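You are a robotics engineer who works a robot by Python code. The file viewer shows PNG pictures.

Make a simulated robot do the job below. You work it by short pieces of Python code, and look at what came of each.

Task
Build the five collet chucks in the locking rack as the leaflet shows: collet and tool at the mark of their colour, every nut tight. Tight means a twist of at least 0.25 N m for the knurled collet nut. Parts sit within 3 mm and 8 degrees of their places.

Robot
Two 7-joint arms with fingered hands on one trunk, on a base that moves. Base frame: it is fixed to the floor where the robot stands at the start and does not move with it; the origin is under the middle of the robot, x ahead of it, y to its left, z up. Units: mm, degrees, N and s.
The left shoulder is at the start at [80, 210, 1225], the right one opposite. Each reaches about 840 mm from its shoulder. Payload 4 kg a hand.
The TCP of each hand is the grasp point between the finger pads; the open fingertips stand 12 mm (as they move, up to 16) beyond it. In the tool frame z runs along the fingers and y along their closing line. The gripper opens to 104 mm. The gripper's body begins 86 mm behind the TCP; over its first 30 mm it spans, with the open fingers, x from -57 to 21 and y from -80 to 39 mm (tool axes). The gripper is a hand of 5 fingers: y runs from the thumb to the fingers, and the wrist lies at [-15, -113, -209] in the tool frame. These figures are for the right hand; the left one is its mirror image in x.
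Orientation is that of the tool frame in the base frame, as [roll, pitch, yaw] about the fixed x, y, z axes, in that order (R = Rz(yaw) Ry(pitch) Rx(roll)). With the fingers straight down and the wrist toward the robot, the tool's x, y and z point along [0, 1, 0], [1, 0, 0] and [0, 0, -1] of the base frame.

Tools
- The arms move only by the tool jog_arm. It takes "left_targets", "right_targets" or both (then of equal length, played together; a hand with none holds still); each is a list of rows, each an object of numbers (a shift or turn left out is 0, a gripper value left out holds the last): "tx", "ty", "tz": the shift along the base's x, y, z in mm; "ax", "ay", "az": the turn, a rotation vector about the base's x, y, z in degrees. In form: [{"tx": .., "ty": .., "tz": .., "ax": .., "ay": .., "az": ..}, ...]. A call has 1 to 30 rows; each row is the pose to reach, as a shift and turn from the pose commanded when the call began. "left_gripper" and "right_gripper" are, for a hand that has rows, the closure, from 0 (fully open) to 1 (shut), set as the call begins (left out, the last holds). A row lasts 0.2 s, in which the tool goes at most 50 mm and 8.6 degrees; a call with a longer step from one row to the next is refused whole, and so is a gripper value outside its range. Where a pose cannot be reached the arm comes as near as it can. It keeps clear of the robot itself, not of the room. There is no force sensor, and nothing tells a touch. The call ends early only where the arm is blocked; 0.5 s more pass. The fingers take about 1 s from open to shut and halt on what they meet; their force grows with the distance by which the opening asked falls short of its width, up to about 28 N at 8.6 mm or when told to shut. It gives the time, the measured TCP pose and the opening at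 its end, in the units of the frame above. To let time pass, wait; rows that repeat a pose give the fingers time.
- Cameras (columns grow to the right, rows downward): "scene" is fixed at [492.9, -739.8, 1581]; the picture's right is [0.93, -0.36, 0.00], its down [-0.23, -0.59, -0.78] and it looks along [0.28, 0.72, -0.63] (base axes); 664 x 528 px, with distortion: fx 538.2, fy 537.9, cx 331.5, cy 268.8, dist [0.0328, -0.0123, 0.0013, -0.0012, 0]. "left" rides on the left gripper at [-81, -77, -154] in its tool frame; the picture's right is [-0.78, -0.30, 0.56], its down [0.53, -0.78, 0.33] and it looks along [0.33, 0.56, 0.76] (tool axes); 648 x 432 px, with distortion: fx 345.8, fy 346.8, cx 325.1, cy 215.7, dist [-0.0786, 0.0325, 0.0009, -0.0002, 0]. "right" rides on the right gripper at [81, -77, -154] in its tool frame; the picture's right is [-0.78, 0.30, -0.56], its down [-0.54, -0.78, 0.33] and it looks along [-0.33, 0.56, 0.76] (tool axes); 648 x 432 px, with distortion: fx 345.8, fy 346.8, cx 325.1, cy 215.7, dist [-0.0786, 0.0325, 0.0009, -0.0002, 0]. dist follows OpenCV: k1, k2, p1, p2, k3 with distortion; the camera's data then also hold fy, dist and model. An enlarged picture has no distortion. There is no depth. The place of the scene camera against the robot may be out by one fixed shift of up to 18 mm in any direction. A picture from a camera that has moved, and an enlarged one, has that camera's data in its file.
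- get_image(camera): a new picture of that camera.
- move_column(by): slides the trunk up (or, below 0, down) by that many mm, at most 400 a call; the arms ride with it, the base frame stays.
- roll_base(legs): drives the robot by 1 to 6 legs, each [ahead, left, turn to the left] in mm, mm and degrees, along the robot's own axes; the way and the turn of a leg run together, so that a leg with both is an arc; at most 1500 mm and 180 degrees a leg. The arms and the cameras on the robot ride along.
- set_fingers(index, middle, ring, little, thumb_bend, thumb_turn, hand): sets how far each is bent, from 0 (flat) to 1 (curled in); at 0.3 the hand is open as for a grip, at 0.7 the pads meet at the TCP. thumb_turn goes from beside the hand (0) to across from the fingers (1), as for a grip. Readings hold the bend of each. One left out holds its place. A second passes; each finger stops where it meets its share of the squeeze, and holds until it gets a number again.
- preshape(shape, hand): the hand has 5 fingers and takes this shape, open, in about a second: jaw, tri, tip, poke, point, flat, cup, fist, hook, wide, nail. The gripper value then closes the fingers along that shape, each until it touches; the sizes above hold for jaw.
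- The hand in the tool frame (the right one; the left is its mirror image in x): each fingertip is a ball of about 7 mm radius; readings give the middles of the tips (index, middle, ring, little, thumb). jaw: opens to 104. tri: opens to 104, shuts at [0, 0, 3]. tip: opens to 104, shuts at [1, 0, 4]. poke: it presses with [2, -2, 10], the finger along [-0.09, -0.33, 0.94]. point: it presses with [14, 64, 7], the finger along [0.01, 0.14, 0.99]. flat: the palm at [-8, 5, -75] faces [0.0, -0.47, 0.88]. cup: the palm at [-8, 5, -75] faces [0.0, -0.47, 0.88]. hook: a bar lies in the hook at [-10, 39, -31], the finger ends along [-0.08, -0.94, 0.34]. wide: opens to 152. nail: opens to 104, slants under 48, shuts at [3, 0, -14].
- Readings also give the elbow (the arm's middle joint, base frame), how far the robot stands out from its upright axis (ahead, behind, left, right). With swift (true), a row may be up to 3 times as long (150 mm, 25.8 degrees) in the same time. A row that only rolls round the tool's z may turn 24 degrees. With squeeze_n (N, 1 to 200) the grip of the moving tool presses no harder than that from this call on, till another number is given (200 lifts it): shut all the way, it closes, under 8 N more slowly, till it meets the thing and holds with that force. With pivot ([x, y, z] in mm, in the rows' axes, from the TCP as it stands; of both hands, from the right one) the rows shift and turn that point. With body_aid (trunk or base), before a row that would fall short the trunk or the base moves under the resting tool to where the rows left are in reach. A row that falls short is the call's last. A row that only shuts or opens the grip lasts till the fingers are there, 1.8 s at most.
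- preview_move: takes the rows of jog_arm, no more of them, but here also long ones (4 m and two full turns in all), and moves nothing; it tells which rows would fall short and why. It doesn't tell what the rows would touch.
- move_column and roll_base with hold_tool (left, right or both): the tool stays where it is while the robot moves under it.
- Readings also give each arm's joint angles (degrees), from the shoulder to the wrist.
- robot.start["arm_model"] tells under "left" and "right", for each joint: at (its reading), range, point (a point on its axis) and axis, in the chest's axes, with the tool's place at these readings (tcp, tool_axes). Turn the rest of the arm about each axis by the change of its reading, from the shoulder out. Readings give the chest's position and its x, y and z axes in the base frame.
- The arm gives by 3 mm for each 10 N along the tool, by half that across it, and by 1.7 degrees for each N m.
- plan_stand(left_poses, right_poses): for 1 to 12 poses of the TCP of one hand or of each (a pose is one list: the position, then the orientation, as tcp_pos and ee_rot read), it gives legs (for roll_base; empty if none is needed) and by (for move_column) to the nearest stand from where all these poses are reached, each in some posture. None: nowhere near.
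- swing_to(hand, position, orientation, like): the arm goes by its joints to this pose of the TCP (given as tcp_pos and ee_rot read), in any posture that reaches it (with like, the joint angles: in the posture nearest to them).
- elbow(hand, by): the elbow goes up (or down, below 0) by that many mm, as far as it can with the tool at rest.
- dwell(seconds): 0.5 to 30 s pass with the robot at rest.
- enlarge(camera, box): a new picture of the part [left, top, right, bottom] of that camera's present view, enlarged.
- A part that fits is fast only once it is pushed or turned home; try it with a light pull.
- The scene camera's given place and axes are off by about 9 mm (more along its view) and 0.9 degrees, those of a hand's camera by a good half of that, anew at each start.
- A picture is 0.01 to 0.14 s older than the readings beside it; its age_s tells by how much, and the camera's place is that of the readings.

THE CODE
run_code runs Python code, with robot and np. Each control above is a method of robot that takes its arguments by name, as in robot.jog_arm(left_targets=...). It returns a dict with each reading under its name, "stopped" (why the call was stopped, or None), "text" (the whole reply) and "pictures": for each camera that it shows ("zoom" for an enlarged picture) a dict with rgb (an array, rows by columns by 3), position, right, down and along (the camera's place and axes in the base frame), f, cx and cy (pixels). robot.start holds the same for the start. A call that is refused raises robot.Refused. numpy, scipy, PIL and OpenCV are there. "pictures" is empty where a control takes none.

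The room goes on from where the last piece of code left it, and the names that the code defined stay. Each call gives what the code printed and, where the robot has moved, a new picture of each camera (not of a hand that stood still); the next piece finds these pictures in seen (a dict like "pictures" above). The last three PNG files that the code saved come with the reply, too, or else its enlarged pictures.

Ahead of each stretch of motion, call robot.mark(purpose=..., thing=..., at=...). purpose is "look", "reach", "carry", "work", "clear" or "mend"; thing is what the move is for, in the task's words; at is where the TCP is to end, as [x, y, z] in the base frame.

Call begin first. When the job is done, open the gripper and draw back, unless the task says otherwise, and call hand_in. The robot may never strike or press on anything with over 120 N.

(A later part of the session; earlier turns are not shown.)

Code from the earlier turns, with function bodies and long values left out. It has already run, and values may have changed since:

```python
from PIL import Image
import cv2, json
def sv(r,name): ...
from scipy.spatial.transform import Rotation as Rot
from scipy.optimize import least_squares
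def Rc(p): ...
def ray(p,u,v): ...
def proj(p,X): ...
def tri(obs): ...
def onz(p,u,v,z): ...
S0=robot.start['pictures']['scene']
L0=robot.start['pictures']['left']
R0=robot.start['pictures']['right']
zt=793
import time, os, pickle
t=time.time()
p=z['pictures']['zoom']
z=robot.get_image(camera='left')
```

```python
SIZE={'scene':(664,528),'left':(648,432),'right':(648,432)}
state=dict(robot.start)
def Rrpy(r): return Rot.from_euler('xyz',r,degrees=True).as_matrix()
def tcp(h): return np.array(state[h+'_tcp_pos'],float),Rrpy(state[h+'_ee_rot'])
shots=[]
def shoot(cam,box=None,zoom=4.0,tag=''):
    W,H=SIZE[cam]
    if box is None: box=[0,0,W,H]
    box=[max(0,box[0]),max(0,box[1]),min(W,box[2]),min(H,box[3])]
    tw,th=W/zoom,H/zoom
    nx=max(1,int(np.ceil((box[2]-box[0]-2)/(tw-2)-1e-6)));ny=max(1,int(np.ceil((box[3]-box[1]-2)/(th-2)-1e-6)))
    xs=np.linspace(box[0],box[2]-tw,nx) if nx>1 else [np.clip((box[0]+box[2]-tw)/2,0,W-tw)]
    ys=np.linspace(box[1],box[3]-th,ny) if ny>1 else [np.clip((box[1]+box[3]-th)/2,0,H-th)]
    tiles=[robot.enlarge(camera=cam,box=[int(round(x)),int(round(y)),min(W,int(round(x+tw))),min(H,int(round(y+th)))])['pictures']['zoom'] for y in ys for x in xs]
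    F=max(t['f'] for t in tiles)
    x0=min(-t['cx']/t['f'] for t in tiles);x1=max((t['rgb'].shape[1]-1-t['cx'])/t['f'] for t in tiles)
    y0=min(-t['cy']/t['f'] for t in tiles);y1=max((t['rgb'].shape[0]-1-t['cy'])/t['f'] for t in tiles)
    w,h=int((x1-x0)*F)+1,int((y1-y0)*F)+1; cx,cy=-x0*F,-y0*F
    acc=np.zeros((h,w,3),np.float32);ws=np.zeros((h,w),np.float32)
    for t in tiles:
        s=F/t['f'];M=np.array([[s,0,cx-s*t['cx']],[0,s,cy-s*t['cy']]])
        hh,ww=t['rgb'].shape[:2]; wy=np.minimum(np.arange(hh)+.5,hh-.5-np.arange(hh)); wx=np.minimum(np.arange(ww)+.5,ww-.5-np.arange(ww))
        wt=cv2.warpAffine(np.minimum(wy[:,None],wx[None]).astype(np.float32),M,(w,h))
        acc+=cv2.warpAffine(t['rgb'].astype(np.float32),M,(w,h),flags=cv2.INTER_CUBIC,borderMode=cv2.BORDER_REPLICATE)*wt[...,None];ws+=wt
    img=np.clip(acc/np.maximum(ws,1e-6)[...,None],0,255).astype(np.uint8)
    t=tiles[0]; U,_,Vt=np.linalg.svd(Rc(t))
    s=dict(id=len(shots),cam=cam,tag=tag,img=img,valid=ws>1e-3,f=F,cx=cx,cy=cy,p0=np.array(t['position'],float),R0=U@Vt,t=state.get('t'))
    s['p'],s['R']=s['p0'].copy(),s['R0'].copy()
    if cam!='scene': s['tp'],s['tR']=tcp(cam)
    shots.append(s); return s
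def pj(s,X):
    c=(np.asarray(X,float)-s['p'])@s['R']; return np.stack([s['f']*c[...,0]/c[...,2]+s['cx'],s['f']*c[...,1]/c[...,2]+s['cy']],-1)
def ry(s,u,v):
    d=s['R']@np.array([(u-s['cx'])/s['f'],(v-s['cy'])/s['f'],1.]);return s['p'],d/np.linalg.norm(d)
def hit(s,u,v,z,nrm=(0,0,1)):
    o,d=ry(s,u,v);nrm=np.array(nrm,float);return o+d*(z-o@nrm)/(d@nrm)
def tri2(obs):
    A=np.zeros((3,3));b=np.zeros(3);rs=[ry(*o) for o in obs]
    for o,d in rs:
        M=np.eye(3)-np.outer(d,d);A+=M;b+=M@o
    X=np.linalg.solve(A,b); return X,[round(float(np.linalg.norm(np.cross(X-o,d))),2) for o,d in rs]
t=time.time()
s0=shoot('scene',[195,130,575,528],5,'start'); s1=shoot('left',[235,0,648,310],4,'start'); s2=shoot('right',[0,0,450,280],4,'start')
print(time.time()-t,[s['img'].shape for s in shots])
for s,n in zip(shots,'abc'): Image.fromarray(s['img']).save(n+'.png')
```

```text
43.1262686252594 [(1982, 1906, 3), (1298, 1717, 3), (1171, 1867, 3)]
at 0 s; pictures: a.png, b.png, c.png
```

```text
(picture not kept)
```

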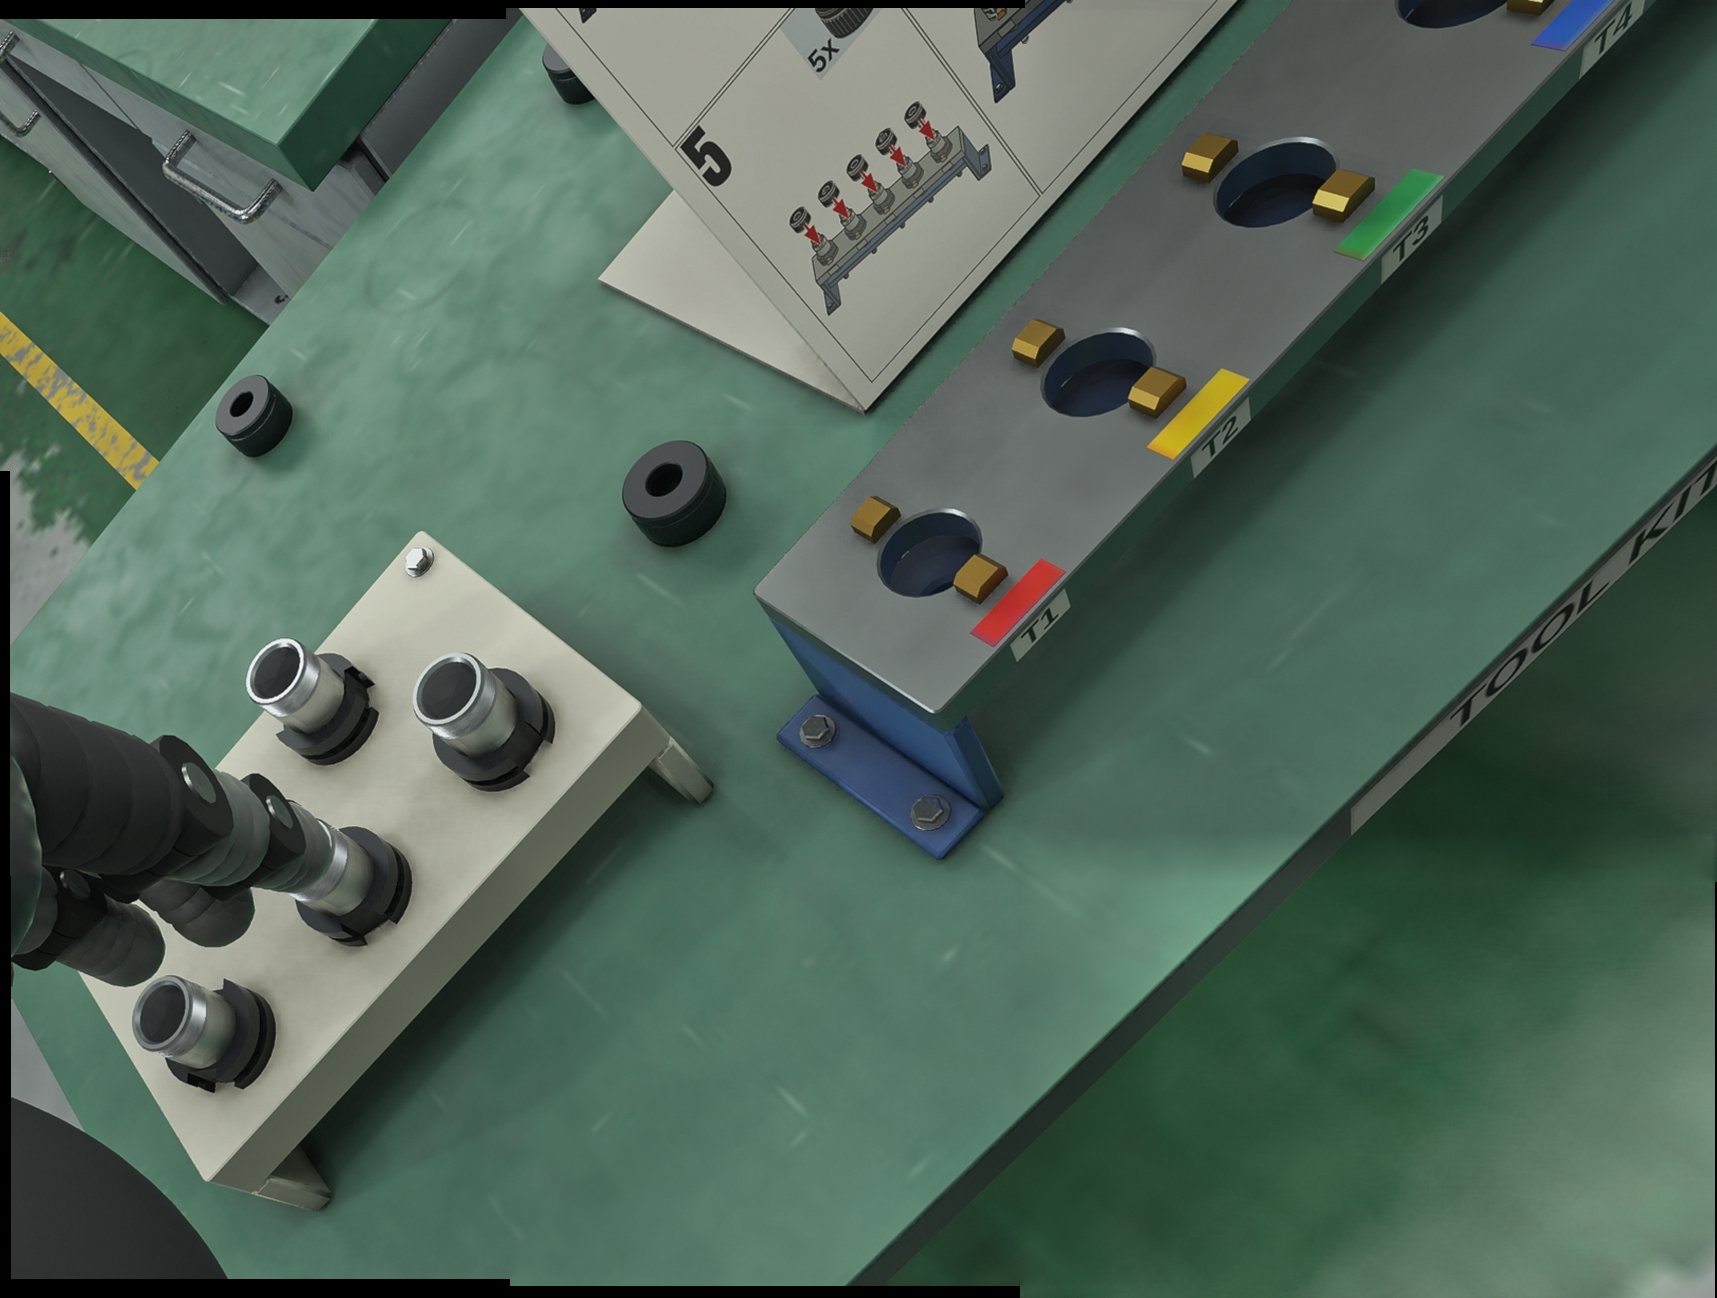

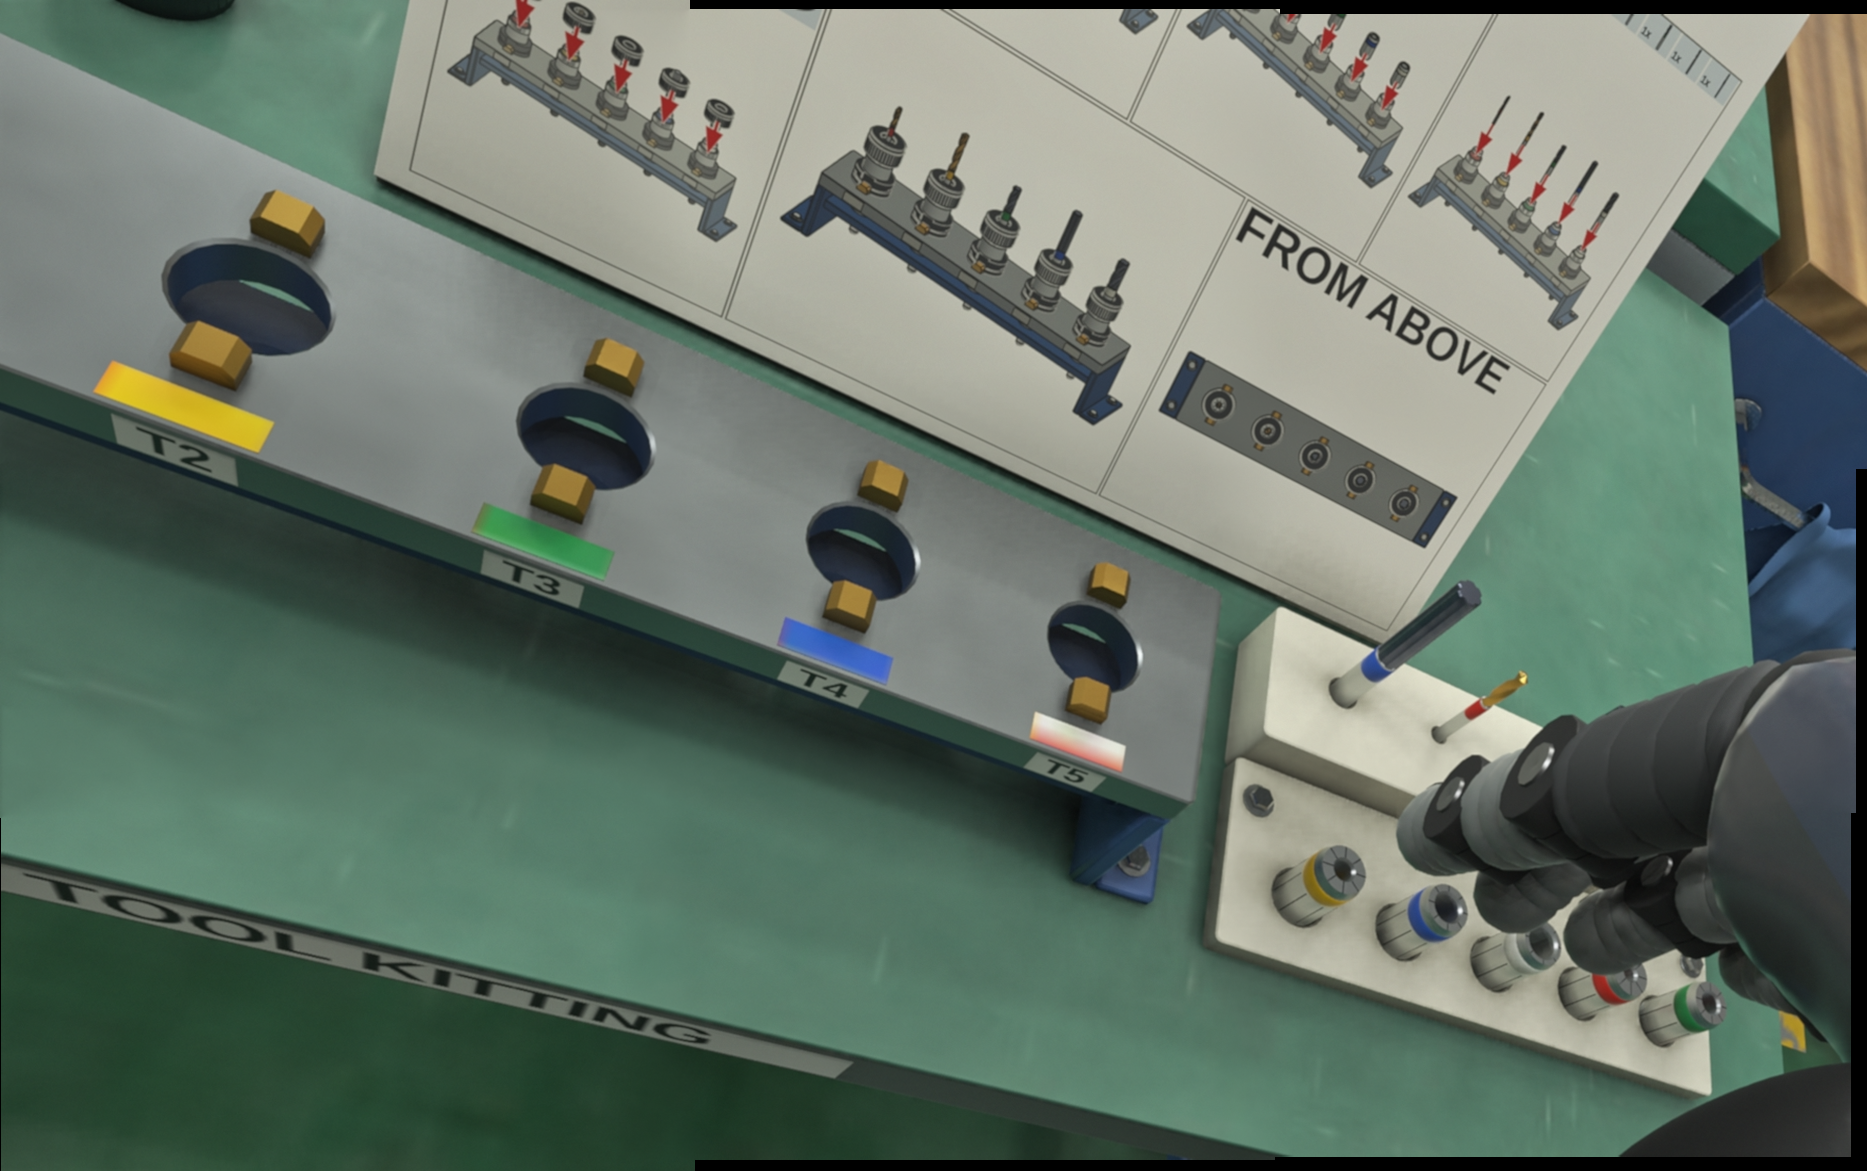

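```python
from scipy.sparse import lil_matrix
k=1906/1885
man={
'g_b+':((479,753),(1336,250),(484,504)),'g_f+':((459,764),(1363,259),(473,531)),'g_f-':((502,801),(1443,177),(604,578)),'g_b-':((523,790),(1415,169),(614,551)),
'b_b+':((595,855),(1533,44),(786,618)),'b_f+':((573,867),(1562,50),(778,645)),'b_f-':((623,909),None,(886,684)),'b_b-':((645,897),None,(893,658)),
'w_b+':((722,967),None,(1035,712)),'w_f+':((700,980),None,(1030,739)),'w_f-':((757,1029),None,(1122,771)),'w_b-':((777,1016),None,(1125,746)),
'y_b+':(None,(1147,448),(113,361)),'y_f+':(None,(1173,460),(94,390)),'y_f-':(None,(1249,378),(259,452)),'y_b-':(None,(1223,368),(274,423)),
'r_f+':((254,579),(994,646),None),'r_f-':((293,613),(1066,571),None),
'l1':((688,667),(872,383),(411,170)),'l2':((831,777),(1042,193),(724,317)),'l3':((1075,968),None,(1099,494)),'l4':((1361,1194),None,(1382,619)),
'l5':((1533,897),None,(1546,382)),'l6':((1722,574),None,(1742,81)),'l7':((805,413),(676,146),None),'l8':((1129,624),None,(1129,120)),
'sc':((341,435),(641,707),None),'sb':((564,320),(417,560),None),'na':((647,530),(663,479),None),
'H1':((346,289),(447,690),None),'H4':((434,206),(276,671),None),'H3':((168,156),(162,1014),None),
'cy':((1004,1278),None,(1344,870)),'cb':((1112,1376),None,(1447,908)),'cg':((1490,1718),None,(1709,1003)),
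'tb':((1212,1003),None,(1469,593)),'tr':((1315,1152),None,(1525,676)),'trb':((1025,1241),None,(1260,798))}
LM={};OBS={}   # OBS[(lm,shot id)]=(u,v,sigma px)
for n,o in man.items():
    ob=[]
    for i,uv in enumerate(o):
        if uv is None: continue
        uv=np.array(uv,float)*(k if i==0 else 1); OBS[(n,i)]=(uv[0],uv[1],2.0); ob.append((shots[i],*uv))
    LM[n]=dict(X=tri2(ob)[0])
CAL={c:np.zeros(6) for c in SIZE}; GN={}
NOISE=[0.6,0.1]
def gkey(s): return (s['cam'],tuple(np.round(s['p0'],1)),tuple(np.round(s['R0'].ravel(),3)))
def campose(s,cal,gn=None):
    R=s['R0']@Rot.from_rotvec(np.radians(cal[3:])).as_matrix(); p=s['p0']+s['R0']@cal[:3]
    if gn is not None:
        D=Rot.from_rotvec(np.radians(gn[3:])).as_matrix(); p=s['tp']+gn[:3]+D@(p-s['tp']); R=D@R
    return p,R
def apply_cal():
    for s in shots: s['p'],s['R']=campose(s,CAL[s['cam']],GN.get(gkey(s)) if s['cam']!='scene' else None)
EXTRA=[]
def BA(verbose=True,iters=8):
    cnt={}
    for (n,i) in OBS: cnt.setdefault(n,set()).add(gkey(shots[i]))
    names=[n for n in LM if len(cnt.get(n,()))>=2]; li={n:j for j,n in enumerate(names)}
    keys=[kk for kk in OBS if kk[0] in li]; sid=sorted({kk[1] for kk in keys})
    gs=sorted({gkey(shots[i]) for i in sid if shots[i]['cam']!='scene'}); cams=['scene','left','right']
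    for g in gs: GN.setdefault(g,np.zeros(6))
    nc=18+6*len(gs); gi={g:18+6*j for j,g in enumerate(gs)}
    x=np.concatenate([CAL[c] for c in cams]+[GN[g] for g in gs]); X=np.array([LM[n]['X'] for n in names])
    sig=np.concatenate([[10]*3+[.55]*3,([3]*3+[.33]*3)*2,([NOISE[0]]*3+[NOISE[1]]*3)*len(gs)])
    by={i:[kk for kk in keys if kk[1]==i] for i in sid}
    import scipy.sparse as sp, scipy.sparse.linalg as spl
    for it in range(iters):
        rows=[];cols=[];vals=[];rs=[];r0=0;res={}
        for i in sid:
            s=shots[i];idx=np.array([li[kk[0]] for kk in by[i]]);o=np.array([OBS[kk] for kk in by[i]])
            ci=6*cams.index(s['cam']); pi=list(range(ci,ci+6))+(list(range(gi[gkey(s)],gi[gkey(s)]+6)) if s['cam']!='scene' else [])
            def fn(q,XX):
                p,R=campose(s,q[:6],q[6:] if len(q)>6 else None);c=(XX-p)@R
                return np.stack([s['f']*c[:,0]/c[:,2]+s['cx'],s['f']*c[:,1]/c[:,2]+s['cy']],1)
            q=x[pi];f0=fn(q,X[idx]);e=f0-o[:,:2];en=np.linalg.norm(e,axis=1)
            for kk,v in zip(by[i],en): res[kk]=v
            w=1/o[:,2]/(np.sqrt(1+(en/o[:,2]/1.5)**2) if it>1 else 1)
            rr=r0+np.arange(2*len(idx));r0+=2*len(idx);rs.append((e*w[:,None]).ravel())
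            for a,pp in enumerate(pi):
                q2=q.copy();q2[a]+=1e-4;rows.append(rr);cols.append(np.full(len(rr),pp));vals.append(((fn(q2,X[idx])-f0)/1e-4*w[:,None]).ravel())
            for a in range(3):
                X2=X[idx].copy();X2[:,a]+=1e-3;rows.append(rr);cols.append(np.repeat(nc+3*idx+a,2));vals.append(((fn(q,X2)-f0)/1e-3*w[:,None]).ravel())
        rows.append(r0+np.arange(nc));cols.append(np.arange(nc));vals.append(1/sig);rs.append(x/sig);r0+=nc
        rows.append(r0+np.arange(X.size));cols.append(nc+np.arange(X.size));vals.append(np.full(X.size,1e-2));rs.append(np.zeros(X.size));r0+=X.size
        for ex in EXTRA:
            J,r=ex(x,X,li,gi,nc)
            for jr,rv in zip(J,r):
                rows.append(np.full(len(jr),r0));cols.append(np.array(list(jr.keys())));vals.append(np.array(list(jr.values())));rs.append([rv]);r0+=1
        J=sp.csr_matrix((np.concatenate(vals),(np.concatenate(rows),np.concatenate(cols))),shape=(r0,nc+X.size));r=np.concatenate(rs)
        Hh=(J.T@J).tocsc();lu=spl.splu(Hh);d=-lu.solve(J.T@r);x+=d[:nc];X+=d[nc:].reshape(-1,3)
    for j,c in enumerate(cams): CAL[c]=x[6*j:6*j+6].copy()
    for g in gs: GN[g]=x[gi[g]:gi[g]+6].copy()
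    for n,v in zip(names,X): LM[n]['X']=v
    apply_cal()
    if verbose:
        E=np.zeros((nc+X.size,18));E[:18]=np.eye(18);sd=np.sqrt(np.diag(lu.solve(E)[:18]))
        for j,c in enumerate(cams): print(c,CAL[c],'sd',sd[6*j:6*j+6])
        for i in sid[-12:]:
            v=np.array([res[kk] for kk in by[i]]);print(i,shots[i]['cam'],shots[i]['tag'],len(v),'med %.2f p90 %.2f'%(np.median(v),np.percentile(v,90)),GN.get(gkey(shots[i]),''))
    return res
res=BA()
for n in LM: print(n,LM[n]['X'])
for h,s in (('left',s1),('right',s2)): print(s['tR'].T@(s['p0']-s['tp']),(s['tR'].T@s['R0']).T.round(4).tolist())
```

```text
scene [ 0.85 -0.04 -0.5   0.38  0.4  -0.08] sd [5.47 5.19 7.87 0.26 0.29 0.25]
left [ 0.45  0.49 -3.5   0.17  0.15  0.04] sd [2.66 2.55 2.42 0.26 0.27 0.22]
right [-1.58 -1.81  2.64 -0.13 -0.03 -0.17] sd [2.5  2.34 2.48 0.25 0.24 0.22]
0 scene start 34 med 0.69 p90 1.68 
1 left start 21 med 0.72 p90 1.61 [-0.1  -0.05  0.09 -0.01 -0.01 -0.02]
2 right start 29 med 0.51 p90 1.30 [ 0.1   0.05 -0.09 -0.02  0.02  0.  ]
g_b+ [727.89  66.17 879.99]
g_f+ [719.17  63.55 879.56]
g_f- [727.96  33.21 880.22]
g_b- [736.91  35.74 880.71]
b_b+ [750.91  -9.65 879.56]
b_f+ [741.95 -12.22 879.07]
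b_f- [750.22 -43.25 880.79]
b_b- [759.89 -40.49 880.84]
w_b+ [773.64 -85.39 880.01]
w_f+ [763.7  -88.48 879.86]
w_f- [ 773.59 -119.46  880.06]
w_b- [ 782.75 -116.31  880.24]
y_b+ [705.17 142.65 880.38]
y_f+ [695.86 139.98 880.42]
y_f- [705.28 108.7  880.44]
y_b- [714.17 111.42 880.71]
r_f+ [672.89 215.21 880.8 ]
r_f- [682.19 184.47 880.78]
l1 [865.01 176.38 804.93]
l2 [894.64  78.74 805.25]
l3 [939.47 -68.42 804.67]
l4 [ 986.35 -211.49  799.92]
l5 [1046.83 -195.17  919.42]
l6 [1110.21 -176.7  1035.47]
l7 [928.42 194.25 920.88]
l8 [988.19  -0.03 921.23]
sc [742.07 324.99 871.87]
sb [875.72 376.92 879.3 ]
na [880.77 270.58 818.34]
H1 [764.7  378.67 920.33]
H4 [829.87 442.53 921.19]
H3 [714.36 542.93 921.77]
cy [ 823.9  -225.09  838.58]
cb [ 838.98 -275.47  838.34]
cg [ 884.97 -427.07  837.58]
tb [ 911.19 -198.25  916.64]
tr [ 926.45 -249.16  887.35]
trb [ 853.25 -190.38  806.74]
[ -79.37  -76.2  -153.76] [[-0.7765, -0.2957, 0.5564], [0.534, -0.7776, 0.332], [0.3345, 0.5549, 0.7618]]
[  81.86  -79.41 -152.56] [[-0.7753, 0.2972, -0.5572], [-0.5364, -0.7756, 0.3327], [-0.3333, 0.5568, 0.7608]]
at 0 s; pictures: none, as the robot has not moved
```

```python
TH=16.75
def setframe(th):
    global TH,N_,T_,Z_,RT
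    TH=th;N_=np.array([np.cos(np.radians(th)),np.sin(np.radians(th)),0]);T_=np.array([-N_[1],N_[0],0]);Z_=np.array([0,0,1.]);RT=np.stack([N_,T_,Z_],1)
setframe(16.75)
def W(n,t,z): return RT@np.array([n,t,z],float)
def nt(X): return np.asarray(X,float)@RT
for n in LM: print(n,nt(LM[n]['X']),end='; ')
def gray(s):
    if 'g' not in s: s['g']=cv2.cvtColor(s['img'],cv2.COLOR_RGB2GRAY)
    return s['g']
def rect(s,X,e1,e2,half,res,col=False):
    h1,h2=(half,half) if np.isscalar(half) else half
    a=np.arange(-h1,h1+1)*res;b=np.arange(-h2,h2+1)*res
    P=X+a[None,:,None]*e1+b[:,None,None]*e2; uv=pj(s,P).astype(np.float32)
    if ((P-s['p'])@s['R'][:,2]).min()<20: return None,None
    im=s['img'] if col else gray(s)
    ok=cv2.remap(s['valid'].view(np.uint8),uv[...,0],uv[...,1],cv2.INTER_NEAREST,borderValue=0)>0
    return cv2.remap(im,uv[...,0],uv[...,1],cv2.INTER_CUBIC),ok
def mmpx(s,X): return float((X-s['p'])@s['R'][:,2])/s['f']
def feat(s,X,e1,e2,half,res):
    over=max(1,int(np.ceil(res/mmpx(s,X)/1.5)))
    im,ok=rect(s,X,e1,e2,half*over+(over-1)//2 if over%2 else half*(over+1)+over//2,res/(over if over%2 else over+1))
    if im is None: return None,None
    o=over if over%2 else over+1
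    im=im.astype(np.float32)
    if o>1: im=cv2.resize(im,(2*half+1,2*half+1),interpolation=cv2.INTER_AREA);ok=ok[o//2::o,o//2::o]
    return cv2.GaussianBlur(im,(0,0),1.0),ok
def addlm(name,s,X,e1,e2,half,res,plane):
    t,ok=feat(s,X,e1,e2,half,res)
    if t is None or not ok.all(): return False
    LM[name]=dict(X=X.copy(),e1=e1,e2=e2,half=half,res=res,ref=s['id'],plane=plane);u=pj(s,X);OBS[(name,s['id'])]=(u[0],u[1],0.5);return True
def match(s,search=3.0,thr=0.85,names=None):
    c=0
    for n,L in LM.items():
        if 'ref' not in L or L['ref']==s['id'] or (names and n not in names): continue
        X=L['X'];nr=np.cross(L['e1'],L['e2']);v=s['p']-X
        if abs(v@nr)/np.linalg.norm(v)<0.3 or (v@nr)*((shots[L['ref']]['p']-X)@nr)<0 or (X-s['p'])@s['R'][:,2]<50: continue
        u=pj(s,X)
        if not(0<u[0]<s['img'].shape[1] and 0<u[1]<s['img'].shape[0]): continue
        m=int(np.ceil(search/L['res']))+1
        im,ok=feat(s,X,L['e1'],L['e2'],L['half']+m,L['res'])
        if im is None or not ok[m:-m,m:-m].all(): continue
        r=shots[L['ref']];o=OBS[(n,r['id'])];Xr=hit(r,o[0],o[1],X@nr,nr)
        t,_=feat(r,Xr,L['e1'],L['e2'],L['half'],L['res'])
        if L['plane']=='table': t=t-cv2.GaussianBlur(t,(0,0),5);im=im-cv2.GaussianBlur(im,(0,0),5)
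        cc=cv2.matchTemplate(im,t,cv2.TM_CCOEFF_NORMED);j,i=np.unravel_index(cc.argmax(),cc.shape)
        OBS.pop((n,s['id']),None)
        if cc[j,i]<(thr-0.1 if L['plane']=='table' else thr) or min(i,j)<1 or max(i,j)>2*m-1: continue
        g=np.array([cc[j,i+1]-cc[j,i-1],cc[j+1,i]-cc[j-1,i]])/2;hx=(cc[j+1,i+1]+cc[j-1,i-1]-cc[j+1,i-1]-cc[j-1,i+1])/4
        Hs=np.array([[cc[j,i+1]+cc[j,i-1]-2*cc[j,i],hx],[hx,cc[j+1,i]+cc[j-1,i]-2*cc[j,i]]]);ev=np.linalg.eigvalsh(-Hs)
        if ev[0]<=0 or ev[0]<0.06*ev[1]: continue
        d=-np.linalg.solve(Hs,g)
        if abs(d).max()>1: continue
        u=pj(s,X+L['res']*((i-m+d[0])*L['e1']+(j-m+d[1])*L['e2']))
        OBS[(n,s['id'])]=(u[0],u[1],max(0.4,(0.2 if L['plane']=='table' else 0.09)/mmpx(s,X)));c+=1
    return c
P=np.array([LM[n]['X'] for n in 'l1 l2 l3 l5 l6 l7 l8'.split()]);c0=P.mean(0);ln=np.linalg.svd(P-c0)[2][2];ln*=np.sign(ln[2]);print('\nleaflet n',nt(ln),(P-c0)@ln)
le1=np.cross(Z_,ln);le1/=np.linalg.norm(le1);le2=np.cross(le1,ln);print(nt(le1),nt(le2))
im,_=rect(s0,c0,le1,le2,(600,400),0.4,True);Image.fromarray(im).save('a.png')
ims=[rect(s,W(752,-165,880.3),-T_,-N_,(600,130),0.35,True)[0] for s in shots];Image.fromarray(np.vstack(ims)).save('b.png')
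```

```text
g_b+ [ 716.07 -146.41  879.99]; g_f+ [ 706.97 -146.41  879.56]; g_f- [ 706.65 -178.    880.22]; g_b- [ 715.94 -178.15  880.71]; b_b+ [ 716.27 -225.65  879.56]; b_f+ [ 706.95 -225.53  879.07]; b_f- [ 705.93 -257.62  880.79]; b_b- [ 715.98 -257.77  880.84]; w_b+ [ 716.21 -304.73  880.01]; w_f+ [ 705.8  -304.82  879.86]; w_f- [ 706.33 -337.34  880.06]; w_b- [ 716.02 -336.96  880.24]; y_b+ [716.36 -66.63 880.38]; y_f+ [706.68 -66.51 880.42]; y_f- [706.69 -99.17 880.44]; y_b- [715.98 -99.13 880.71]; r_f+ [706.36  12.16 880.8 ]; r_f- [706.41 -19.96 880.78]; l1 [879.14 -80.39 804.93]; l2 [ 879.37 -182.43  805.25]; l3 [ 879.89 -336.27  804.67]; l4 [ 883.56 -486.78  799.92]; l5 [ 946.16 -488.58  919.42]; l6 [1012.18 -489.16 1035.47]; l7 [945.01 -81.56 920.88]; l8 [ 946.26 -284.82  921.23]; sc [804.25  97.34 871.87]; sb [947.19 108.55 879.3 ]; na [921.38   5.27 818.34]; H1 [841.39 142.22 920.33]; H4 [922.19 184.59 921.19]; H3 [840.52 314.01 921.77]; cy [ 724.07 -452.99  838.58]; cb [ 724.   -505.57  838.34]; cg [ 724.34 -663.99  837.58]; tb [ 815.39 -452.44  916.64]; tr [ 815.33 -505.59  887.35]; trb [ 762.18 -428.2   806.74]; 
leaflet n [-0.87 -0.    0.5 ] [-0.17  0.18  0.04 -0.09  0.05  0.05 -0.07]
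[ 0. -1.  0.] [-0.5  -0.   -0.87]
at 0 s; pictures: a.png, b.png
```

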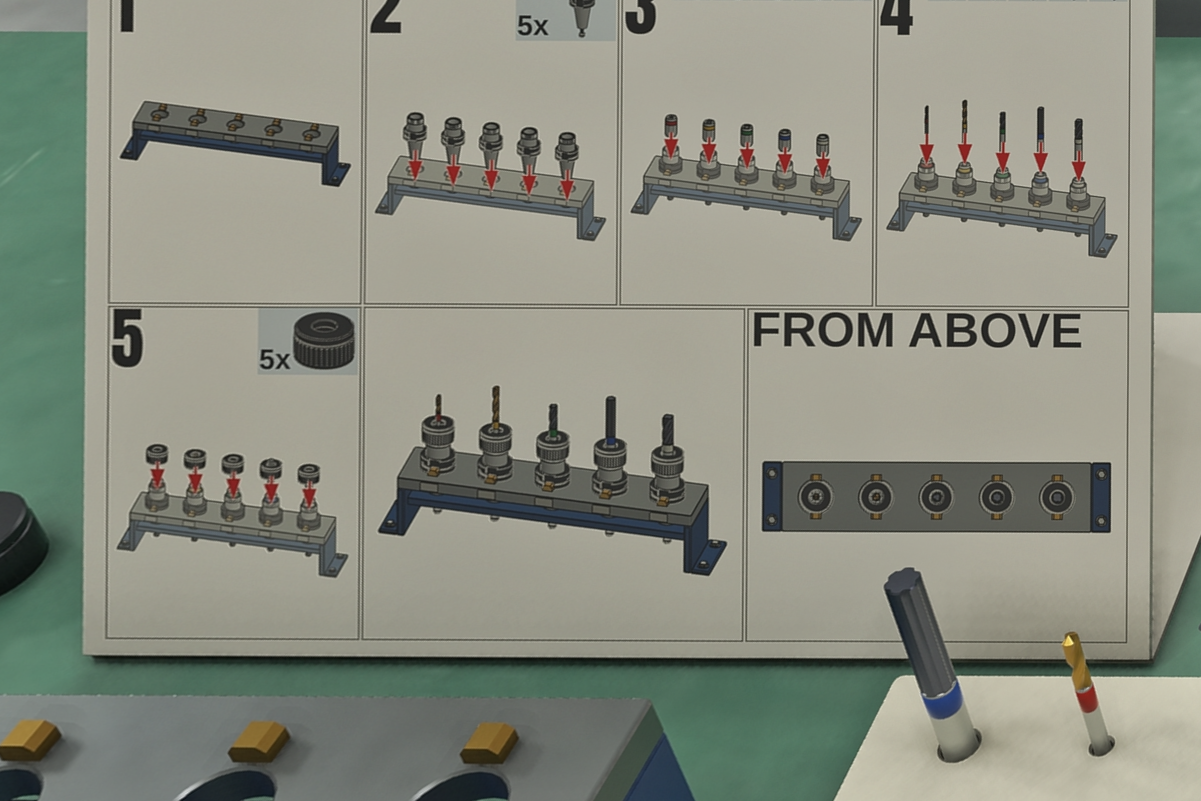

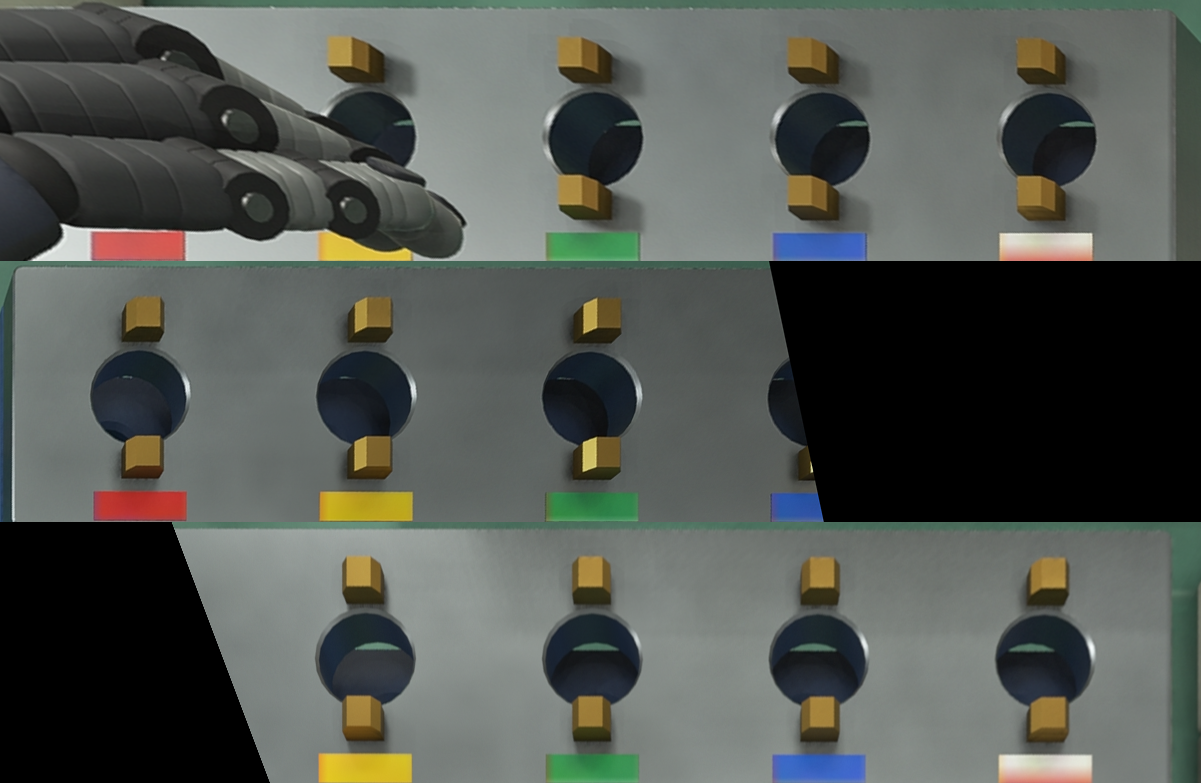

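```python
for kk in [kk for kk in OBS if kk[0]=='l4']: del OBS[kk]
del LM['l4']
def seed(s,X0,e1,e2,half2,res,half,plane,N,mind,q=0.05,maskf=None):
    im,ok=rect(s,X0,e1,e2,half2,res)
    g=cv2.GaussianBlur(im.astype(np.float32),(0,0),1.2)
    if plane=='table': g=g-cv2.GaussianBlur(g,(0,0),5)
    mask=cv2.erode(ok.astype(np.uint8),np.ones((2*half+3,)*2,np.uint8))
    if maskf is not None: mask&=cv2.erode(maskf(rect(s,X0,e1,e2,half2,res,True)[0]).astype(np.uint8),np.ones((2*half+5,)*2,np.uint8))
    pts=cv2.goodFeaturesToTrack(g,N,q,mind/res,mask=mask,blockSize=9);c=0
    if pts is None: return 0
    for u,v in pts[:,0]:
        X=X0+res*((u-half2[0])*e1+(v-half2[1])*e2)
        if any(L.get('plane')==plane and np.linalg.norm(L['X']-X)<mind*0.8 for L in LM.values()): continue
        c+=addlm('%s%d'%(plane,len(LM)),s,X,e1,e2,half,res,plane)
    return c
cl=c0+le1*(nt(c0)[1]+285)+le2*(-15)
print(seed(s0,cl,le1,le2,(520,340),0.4,18,'leaf',170,16))
# colour marks and labels
for j,nm in enumerate('rygbw'):
    tc=-3.7-79.3*j
    ref=s1 if j<2 else s2
    for sg in (-1,1): addlm('mk%s%d'%(nm,sg),ref,W(715,tc+sg*16,880.3),-T_,-N_,14,0.3,'rack')
    addlm('lab'+nm,ref,W(704.3,tc,874),-T_,-Z_,18,0.3,'rackf')
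def greenmask(im):
    im=cv2.GaussianBlur(im,(0,0),1.5).astype(float);r,g,b=im[...,0],im[...,1],im[...,2];return (g>r*1.15)&(g>b*1.05)&(g>60)
im,_=rect(s1,W(900,50,796),-T_,-N_,(700,600),0.5,True);Image.fromarray(im).save('a.png')
im,_=rect(s0,W(900,50,796),-T_,-N_,(700,600),0.5,True);Image.fromarray(im).save('b.png')
for s in shots: print(match(s,3))
res=BA()
for s in shots: print(match(s,2))
res=BA()
for n in LM:
    if n[:2] in('mk','la'): print(n,nt(LM[n]['X']),[i for (m,i) in OBS if m==n])
```

```text
106
10
20
70
scene [-0.64  1.16  0.51  0.44  0.5  -0.17] sd [4.28 4.09 6.35 0.21 0.21 0.21]
left [-0.02  0.34 -4.2   0.12  0.23  0.01] sd [2.44 2.41 2.22 0.22 0.22 0.21]
right [-1.81 -1.72  3.35 -0.12 -0.   -0.16] sd [2.22 2.16 2.18 0.22 0.21 0.21]
0 scene start 115 med 0.08 p90 1.15 
1 left start 46 med 0.11 p90 1.29 [-0.1  -0.05  0.12 -0.02 -0.   -0.02]
2 right start 105 med 0.05 p90 0.73 [ 0.11  0.05 -0.12 -0.02  0.02 -0.  ]
10
20
70
scene [-0.68  1.19  0.58  0.44  0.5  -0.17] sd [4.28 4.09 6.35 0.21 0.21 0.21]
left [-0.02  0.36 -4.18  0.12  0.23  0.01] sd [2.44 2.41 2.22 0.22 0.22 0.21]
right [-1.78 -1.72  3.34 -0.12 -0.01 -0.16] sd [2.22 2.16 2.18 0.22 0.21 0.21]
0 scene start 115 med 0.08 p90 1.14 
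1 left start 46 med 0.11 p90 1.29 [-0.1  -0.05  0.12 -0.02 -0.   -0.02]
2 right start 105 med 0.05 p90 0.74 [ 0.11  0.05 -0.12 -0.02  0.02 -0.  ]
mkr-1 [715.  -19.7 880.3] [1]
mkr1 [714.16  12.21 880.81] [1, 0]
labr [703.78  -3.95 874.2 ] [1, 0]
mky-1 [714.5  -99.28 880.64] [1, 2]
mky1 [714.52 -67.28 880.57] [1, 2]
laby [703.71 -83.21 874.44] [1, 0, 2]
mkg-1 [ 715.  -178.3  880.3] [2]
mkg1 [ 715.14 -146.74  880.1 ] [2, 0]
labg [ 703.62 -162.86  875.15] [2, 0, 1]
mkb-1 [ 715.  -257.6  880.3] [2]
mkb1 [ 715.28 -225.87  879.85] [2, 0, 1]
labb [ 703.6  -241.77  875.15] [2, 0]
mkw-1 [ 715.07 -337.12  880.19] [2, 0]
mkw1 [ 715.1  -305.18  880.11] [2, 0]
labw [ 703.5  -320.63  875.45] [2, 0]
at 0 s; pictures: a.png, b.png
```

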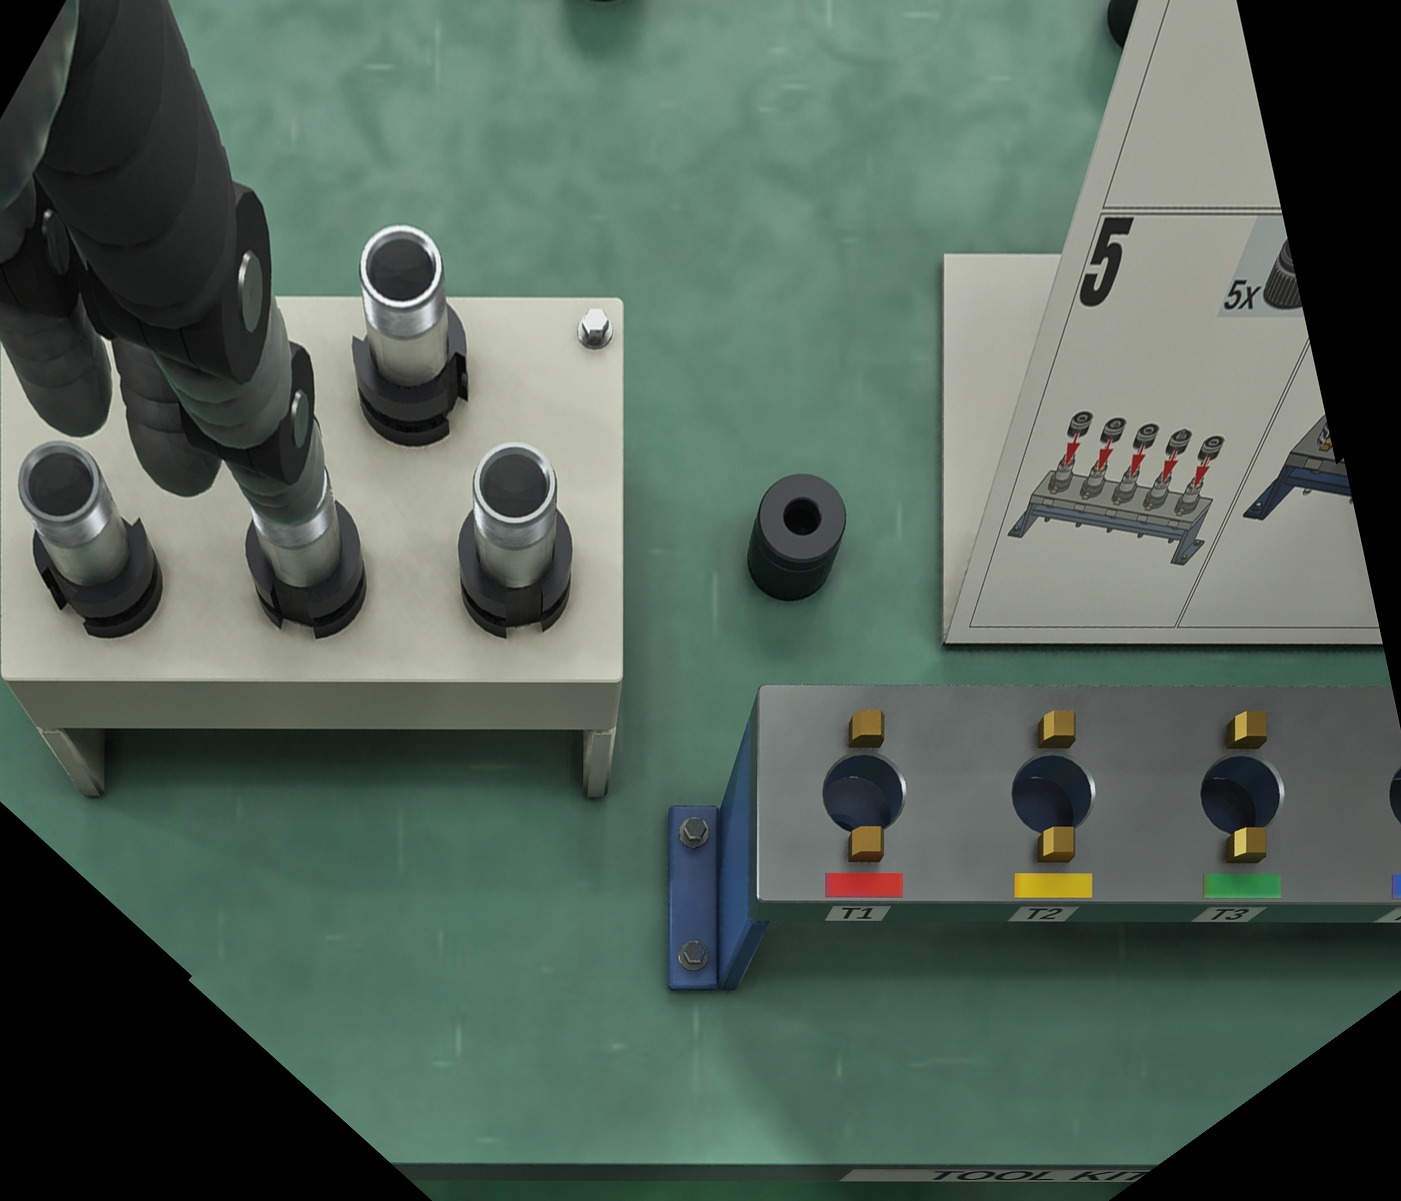

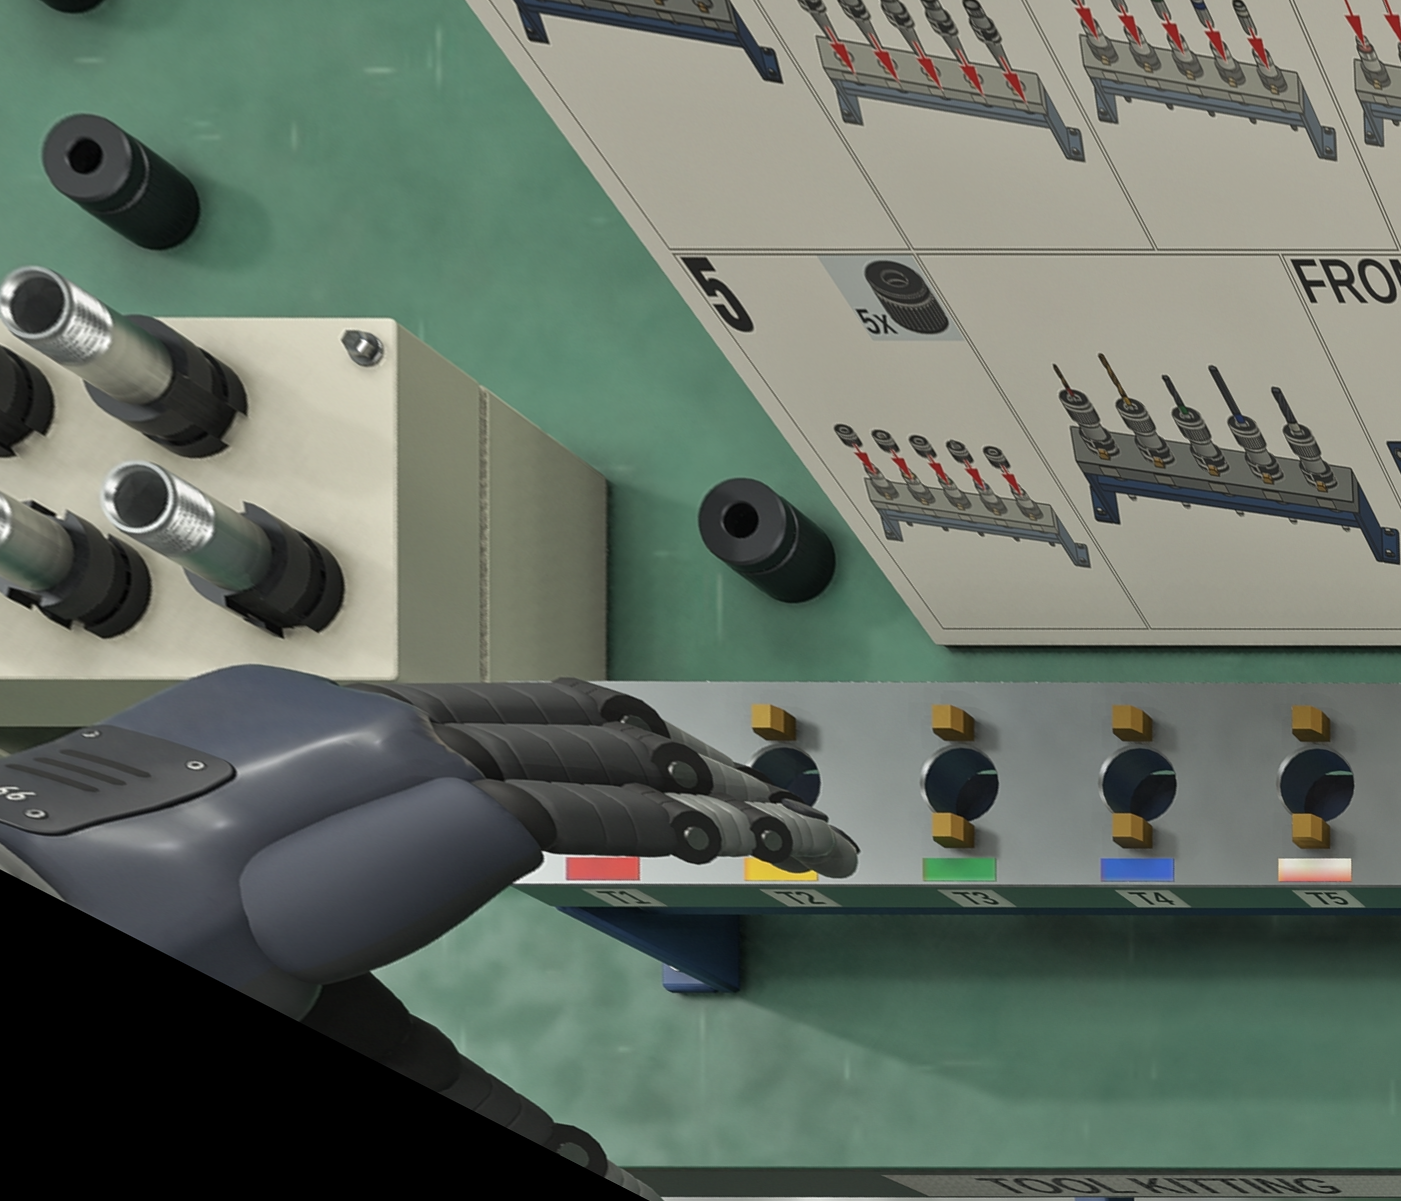

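```python
def tablemask(im): return greenmask(im)
print(seed(s1,W(900,50,795),-T_,-N_,(700,700),0.5,22,'table',60,30,0.03,greenmask), seed(s0,W(900,-150,795),-T_,-N_,(1300,700),0.5,22,'table',100,30,0.03,greenmask))
for s in shots: print(match(s,3))
res=BA()
print(np.array([nt(L['X']) for n,L in LM.items() if L.get('plane')=='table' and sum(m==n for m,i in OBS)>1]))
def circ(c,r,a=(0,360),n=72,ax=None):
    th=np.radians(np.linspace(a[0],a[1],n));e1,e2=N_,T_
    if ax is not None: e1=N_-ax*(ax@N_);e1=e1/np.linalg.norm(e1);e2=np.cross(ax,e1)
    return c+r*(np.cos(th)[:,None]*e1+np.sin(th)[:,None]*e2)
def crop(s,X,size,out=600,curves=(),gamma=1.0,up=Z_):
    # virtual view looking at X, with 'up' upward; size in mm
    d=X-s['p'];D=np.linalg.norm(d);d=d/D;r=np.cross(d,up);r/=np.linalg.norm(r);dn=np.cross(d,r)
    ow,oh=(out,out) if np.isscalar(out) else out
    v=dict(p=s['p'],R=np.stack([r,dn,d],1),f=ow*D/size,cx=(ow-1)/2,cy=(oh-1)/2)
    K=lambda q:np.array([[q['f'],0,q['cx']],[0,q['f'],q['cy']],[0,0,1]])
    Hm=K(v)@v['R'].T@s['R']@np.linalg.inv(K(s));im=cv2.warpPerspective(s['img'],Hm,(ow,oh),flags=cv2.INTER_CUBIC)
    if gamma!=1: im=(255*(im/255.)**gamma).astype(np.uint8)
    for cu in curves:
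        col=(255,0,0)
        if isinstance(cu,tuple): cu,col=cu
        for u in pj(v,np.atleast_2d(cu)):
            if abs(u).max()<5000: cv2.circle(im,(int(u[0]*16),int(u[1]*16)),18,col,-1,cv2.LINE_AA,4)
    v['img']=im;return v
def save(ims,name='a.png',cols=None):
    ims=[i['img'] if isinstance(i,dict) else i for i in ims];cols=cols or len(ims)
    while len(ims)%cols: ims.append(np.zeros_like(ims[0]))
    Image.fromarray(np.vstack([np.hstack(ims[i:i+cols]) for i in range(0,len(ims),cols)])).save(name)
def edges(s,P,Dn,w,pol=0,chan=None):
    # P 3D pts, Dn 3D directions; search +-w mm; returns pixel pts and strength
    ss=np.linspace(-w,w,int(2*w/0.05)+1);uv=pj(s,P[:,None]+ss[None,:,None]*Dn[:,None]).astype(np.float32)
    v=cv2.remap(s['img'],uv[...,0],uv[...,1],cv2.INTER_CUBIC).astype(np.float32)
    from scipy.ndimage import gaussian_filter1d as gf
    sg=max(1.5,0.8*mmpx(s,P.mean(0))/0.05)
    if chan is not None: g=gf(v@np.array(chan,np.float32),sg,axis=1,order=1);g=g*pol if pol else abs(g)
    elif pol: g=gf(v.mean(2),sg,axis=1,order=1)*pol
    else: g=np.linalg.norm(gf(v,sg,axis=1,order=1),axis=2)/1.73
    j=g.argmax(1);i=np.arange(len(P));good=(j>1)&(j<len(ss)-2)
    return uv[i,j].astype(float),g[i,j]*sg*2.5*good
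def fitcirc(views,c,r,w=1.5,fix='',pol=0,minS=6,chan=None,it=3):
    # views: shot or (shot,(a0,a1))
    views=[v if isinstance(v,tuple) else (v,(0,355)) for v in views];x=np.array([*c,r],float);free=[i for i,k in enumerate('xyzr') if k not in fix]
    for k in range(it):
        E=[]
        for s,a in views:
            P=circ(x[:3],x[3],a,90);uv,st=edges(s,P,(P-x[:3])/x[3],w if k==0 else max(0.6,w/(k+1)),pol,chan);uv=uv[st>minS]
            d=np.c_[(uv-[s['cx'],s['cy']])/s['f'],np.ones(len(uv))]@s['R'].T;E.append((s['p'],d))
        def f(q):
            y=x.copy();y[free]=q
            return np.concatenate([np.linalg.norm((o+d*((y[2]-o[2])/d[:,2])[:,None]-y[:3])[:,:2],axis=1)-y[3] for o,d in E])
        o=least_squares(f,x[free],loss='cauchy',f_scale=0.15);x[free]=o.x
    return x[:3],x[3],(len(o.fun),round(float(np.median(abs(o.fun))),2))
Hd={}
for n,uv in dict(H1=(346,289),H2=(255,221),H3=(168,156),H4=(434,206),H5=(343,144)).items():
    X=hit(s0,uv[0]*k,uv[1]*k,921)
    vs=[s0,s1] if n in('H1','H3','H4') else [s0]
    c,r,q=fitcirc(vs,X,11,1.8,fix='' if len(vs)>1 else 'z',pol=1);Hd[n]=c;print(n,nt(c),r,q)
save([crop(s,Hd[n]-[0,0,22],75,400,[circ(Hd[n],11),circ(Hd[n]-[0,0,49],23,n=40)],0.55) for s in (s0,s1) for n in Hd],cols=5)
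```

```text
60 77
15
22
77
scene [-0.71  0.56 -0.69  0.4   0.52 -0.15] sd [4.18 4.02 6.22 0.21 0.21 0.21]
left [ 0.2   0.28 -4.23  0.1   0.18  0.02] sd [2.41 2.39 2.2  0.21 0.21 0.21]
right [-2.01 -1.89  3.31 -0.13  0.01 -0.17] sd [2.2  2.15 2.15 0.22 0.21 0.21]
0 scene start 126 med 0.09 p90 1.12 
1 left start 54 med 0.13 p90 1.09 [-0.1  -0.06  0.12 -0.01 -0.   -0.01]
2 right start 112 med 0.07 p90 0.72 [ 0.11  0.06 -0.12 -0.02  0.02 -0.  ]
[[ 678.06   92.62  792.54]
 [1170.47  186.62  794.29]
 [ 663.15  -21.49  792.25]
 [ 926.02   74.74  793.49]
 [ 663.52 -174.66  792.09]
 [ 641.04 -140.09  792.09]
 [ 940.79 -646.7   791.82]
 [ 644.75 -294.29  791.75]
 [ 682.43 -414.59  791.27]
 [ 710.4   -56.11  792.45]
 [ 661.89 -473.6   791.64]
 [ 706.84 -159.25  792.16]]
H1 [841.77 142.14 919.66] 12.026936116196428 (172, 0.06)
H2 [841.42 226.84 921.  ] 11.277168173579577 (76, 0.03)
H3 [841.91 314.9  920.05] 12.045614218242333 (162, 0.04)
H4 [923.07 185.21 920.17] 11.881888427101453 (175, 0.05)
H5 [922.7  270.73 921.  ] 11.424640194269513 (83, 0.03)
at 0 s; pictures: a.png
```

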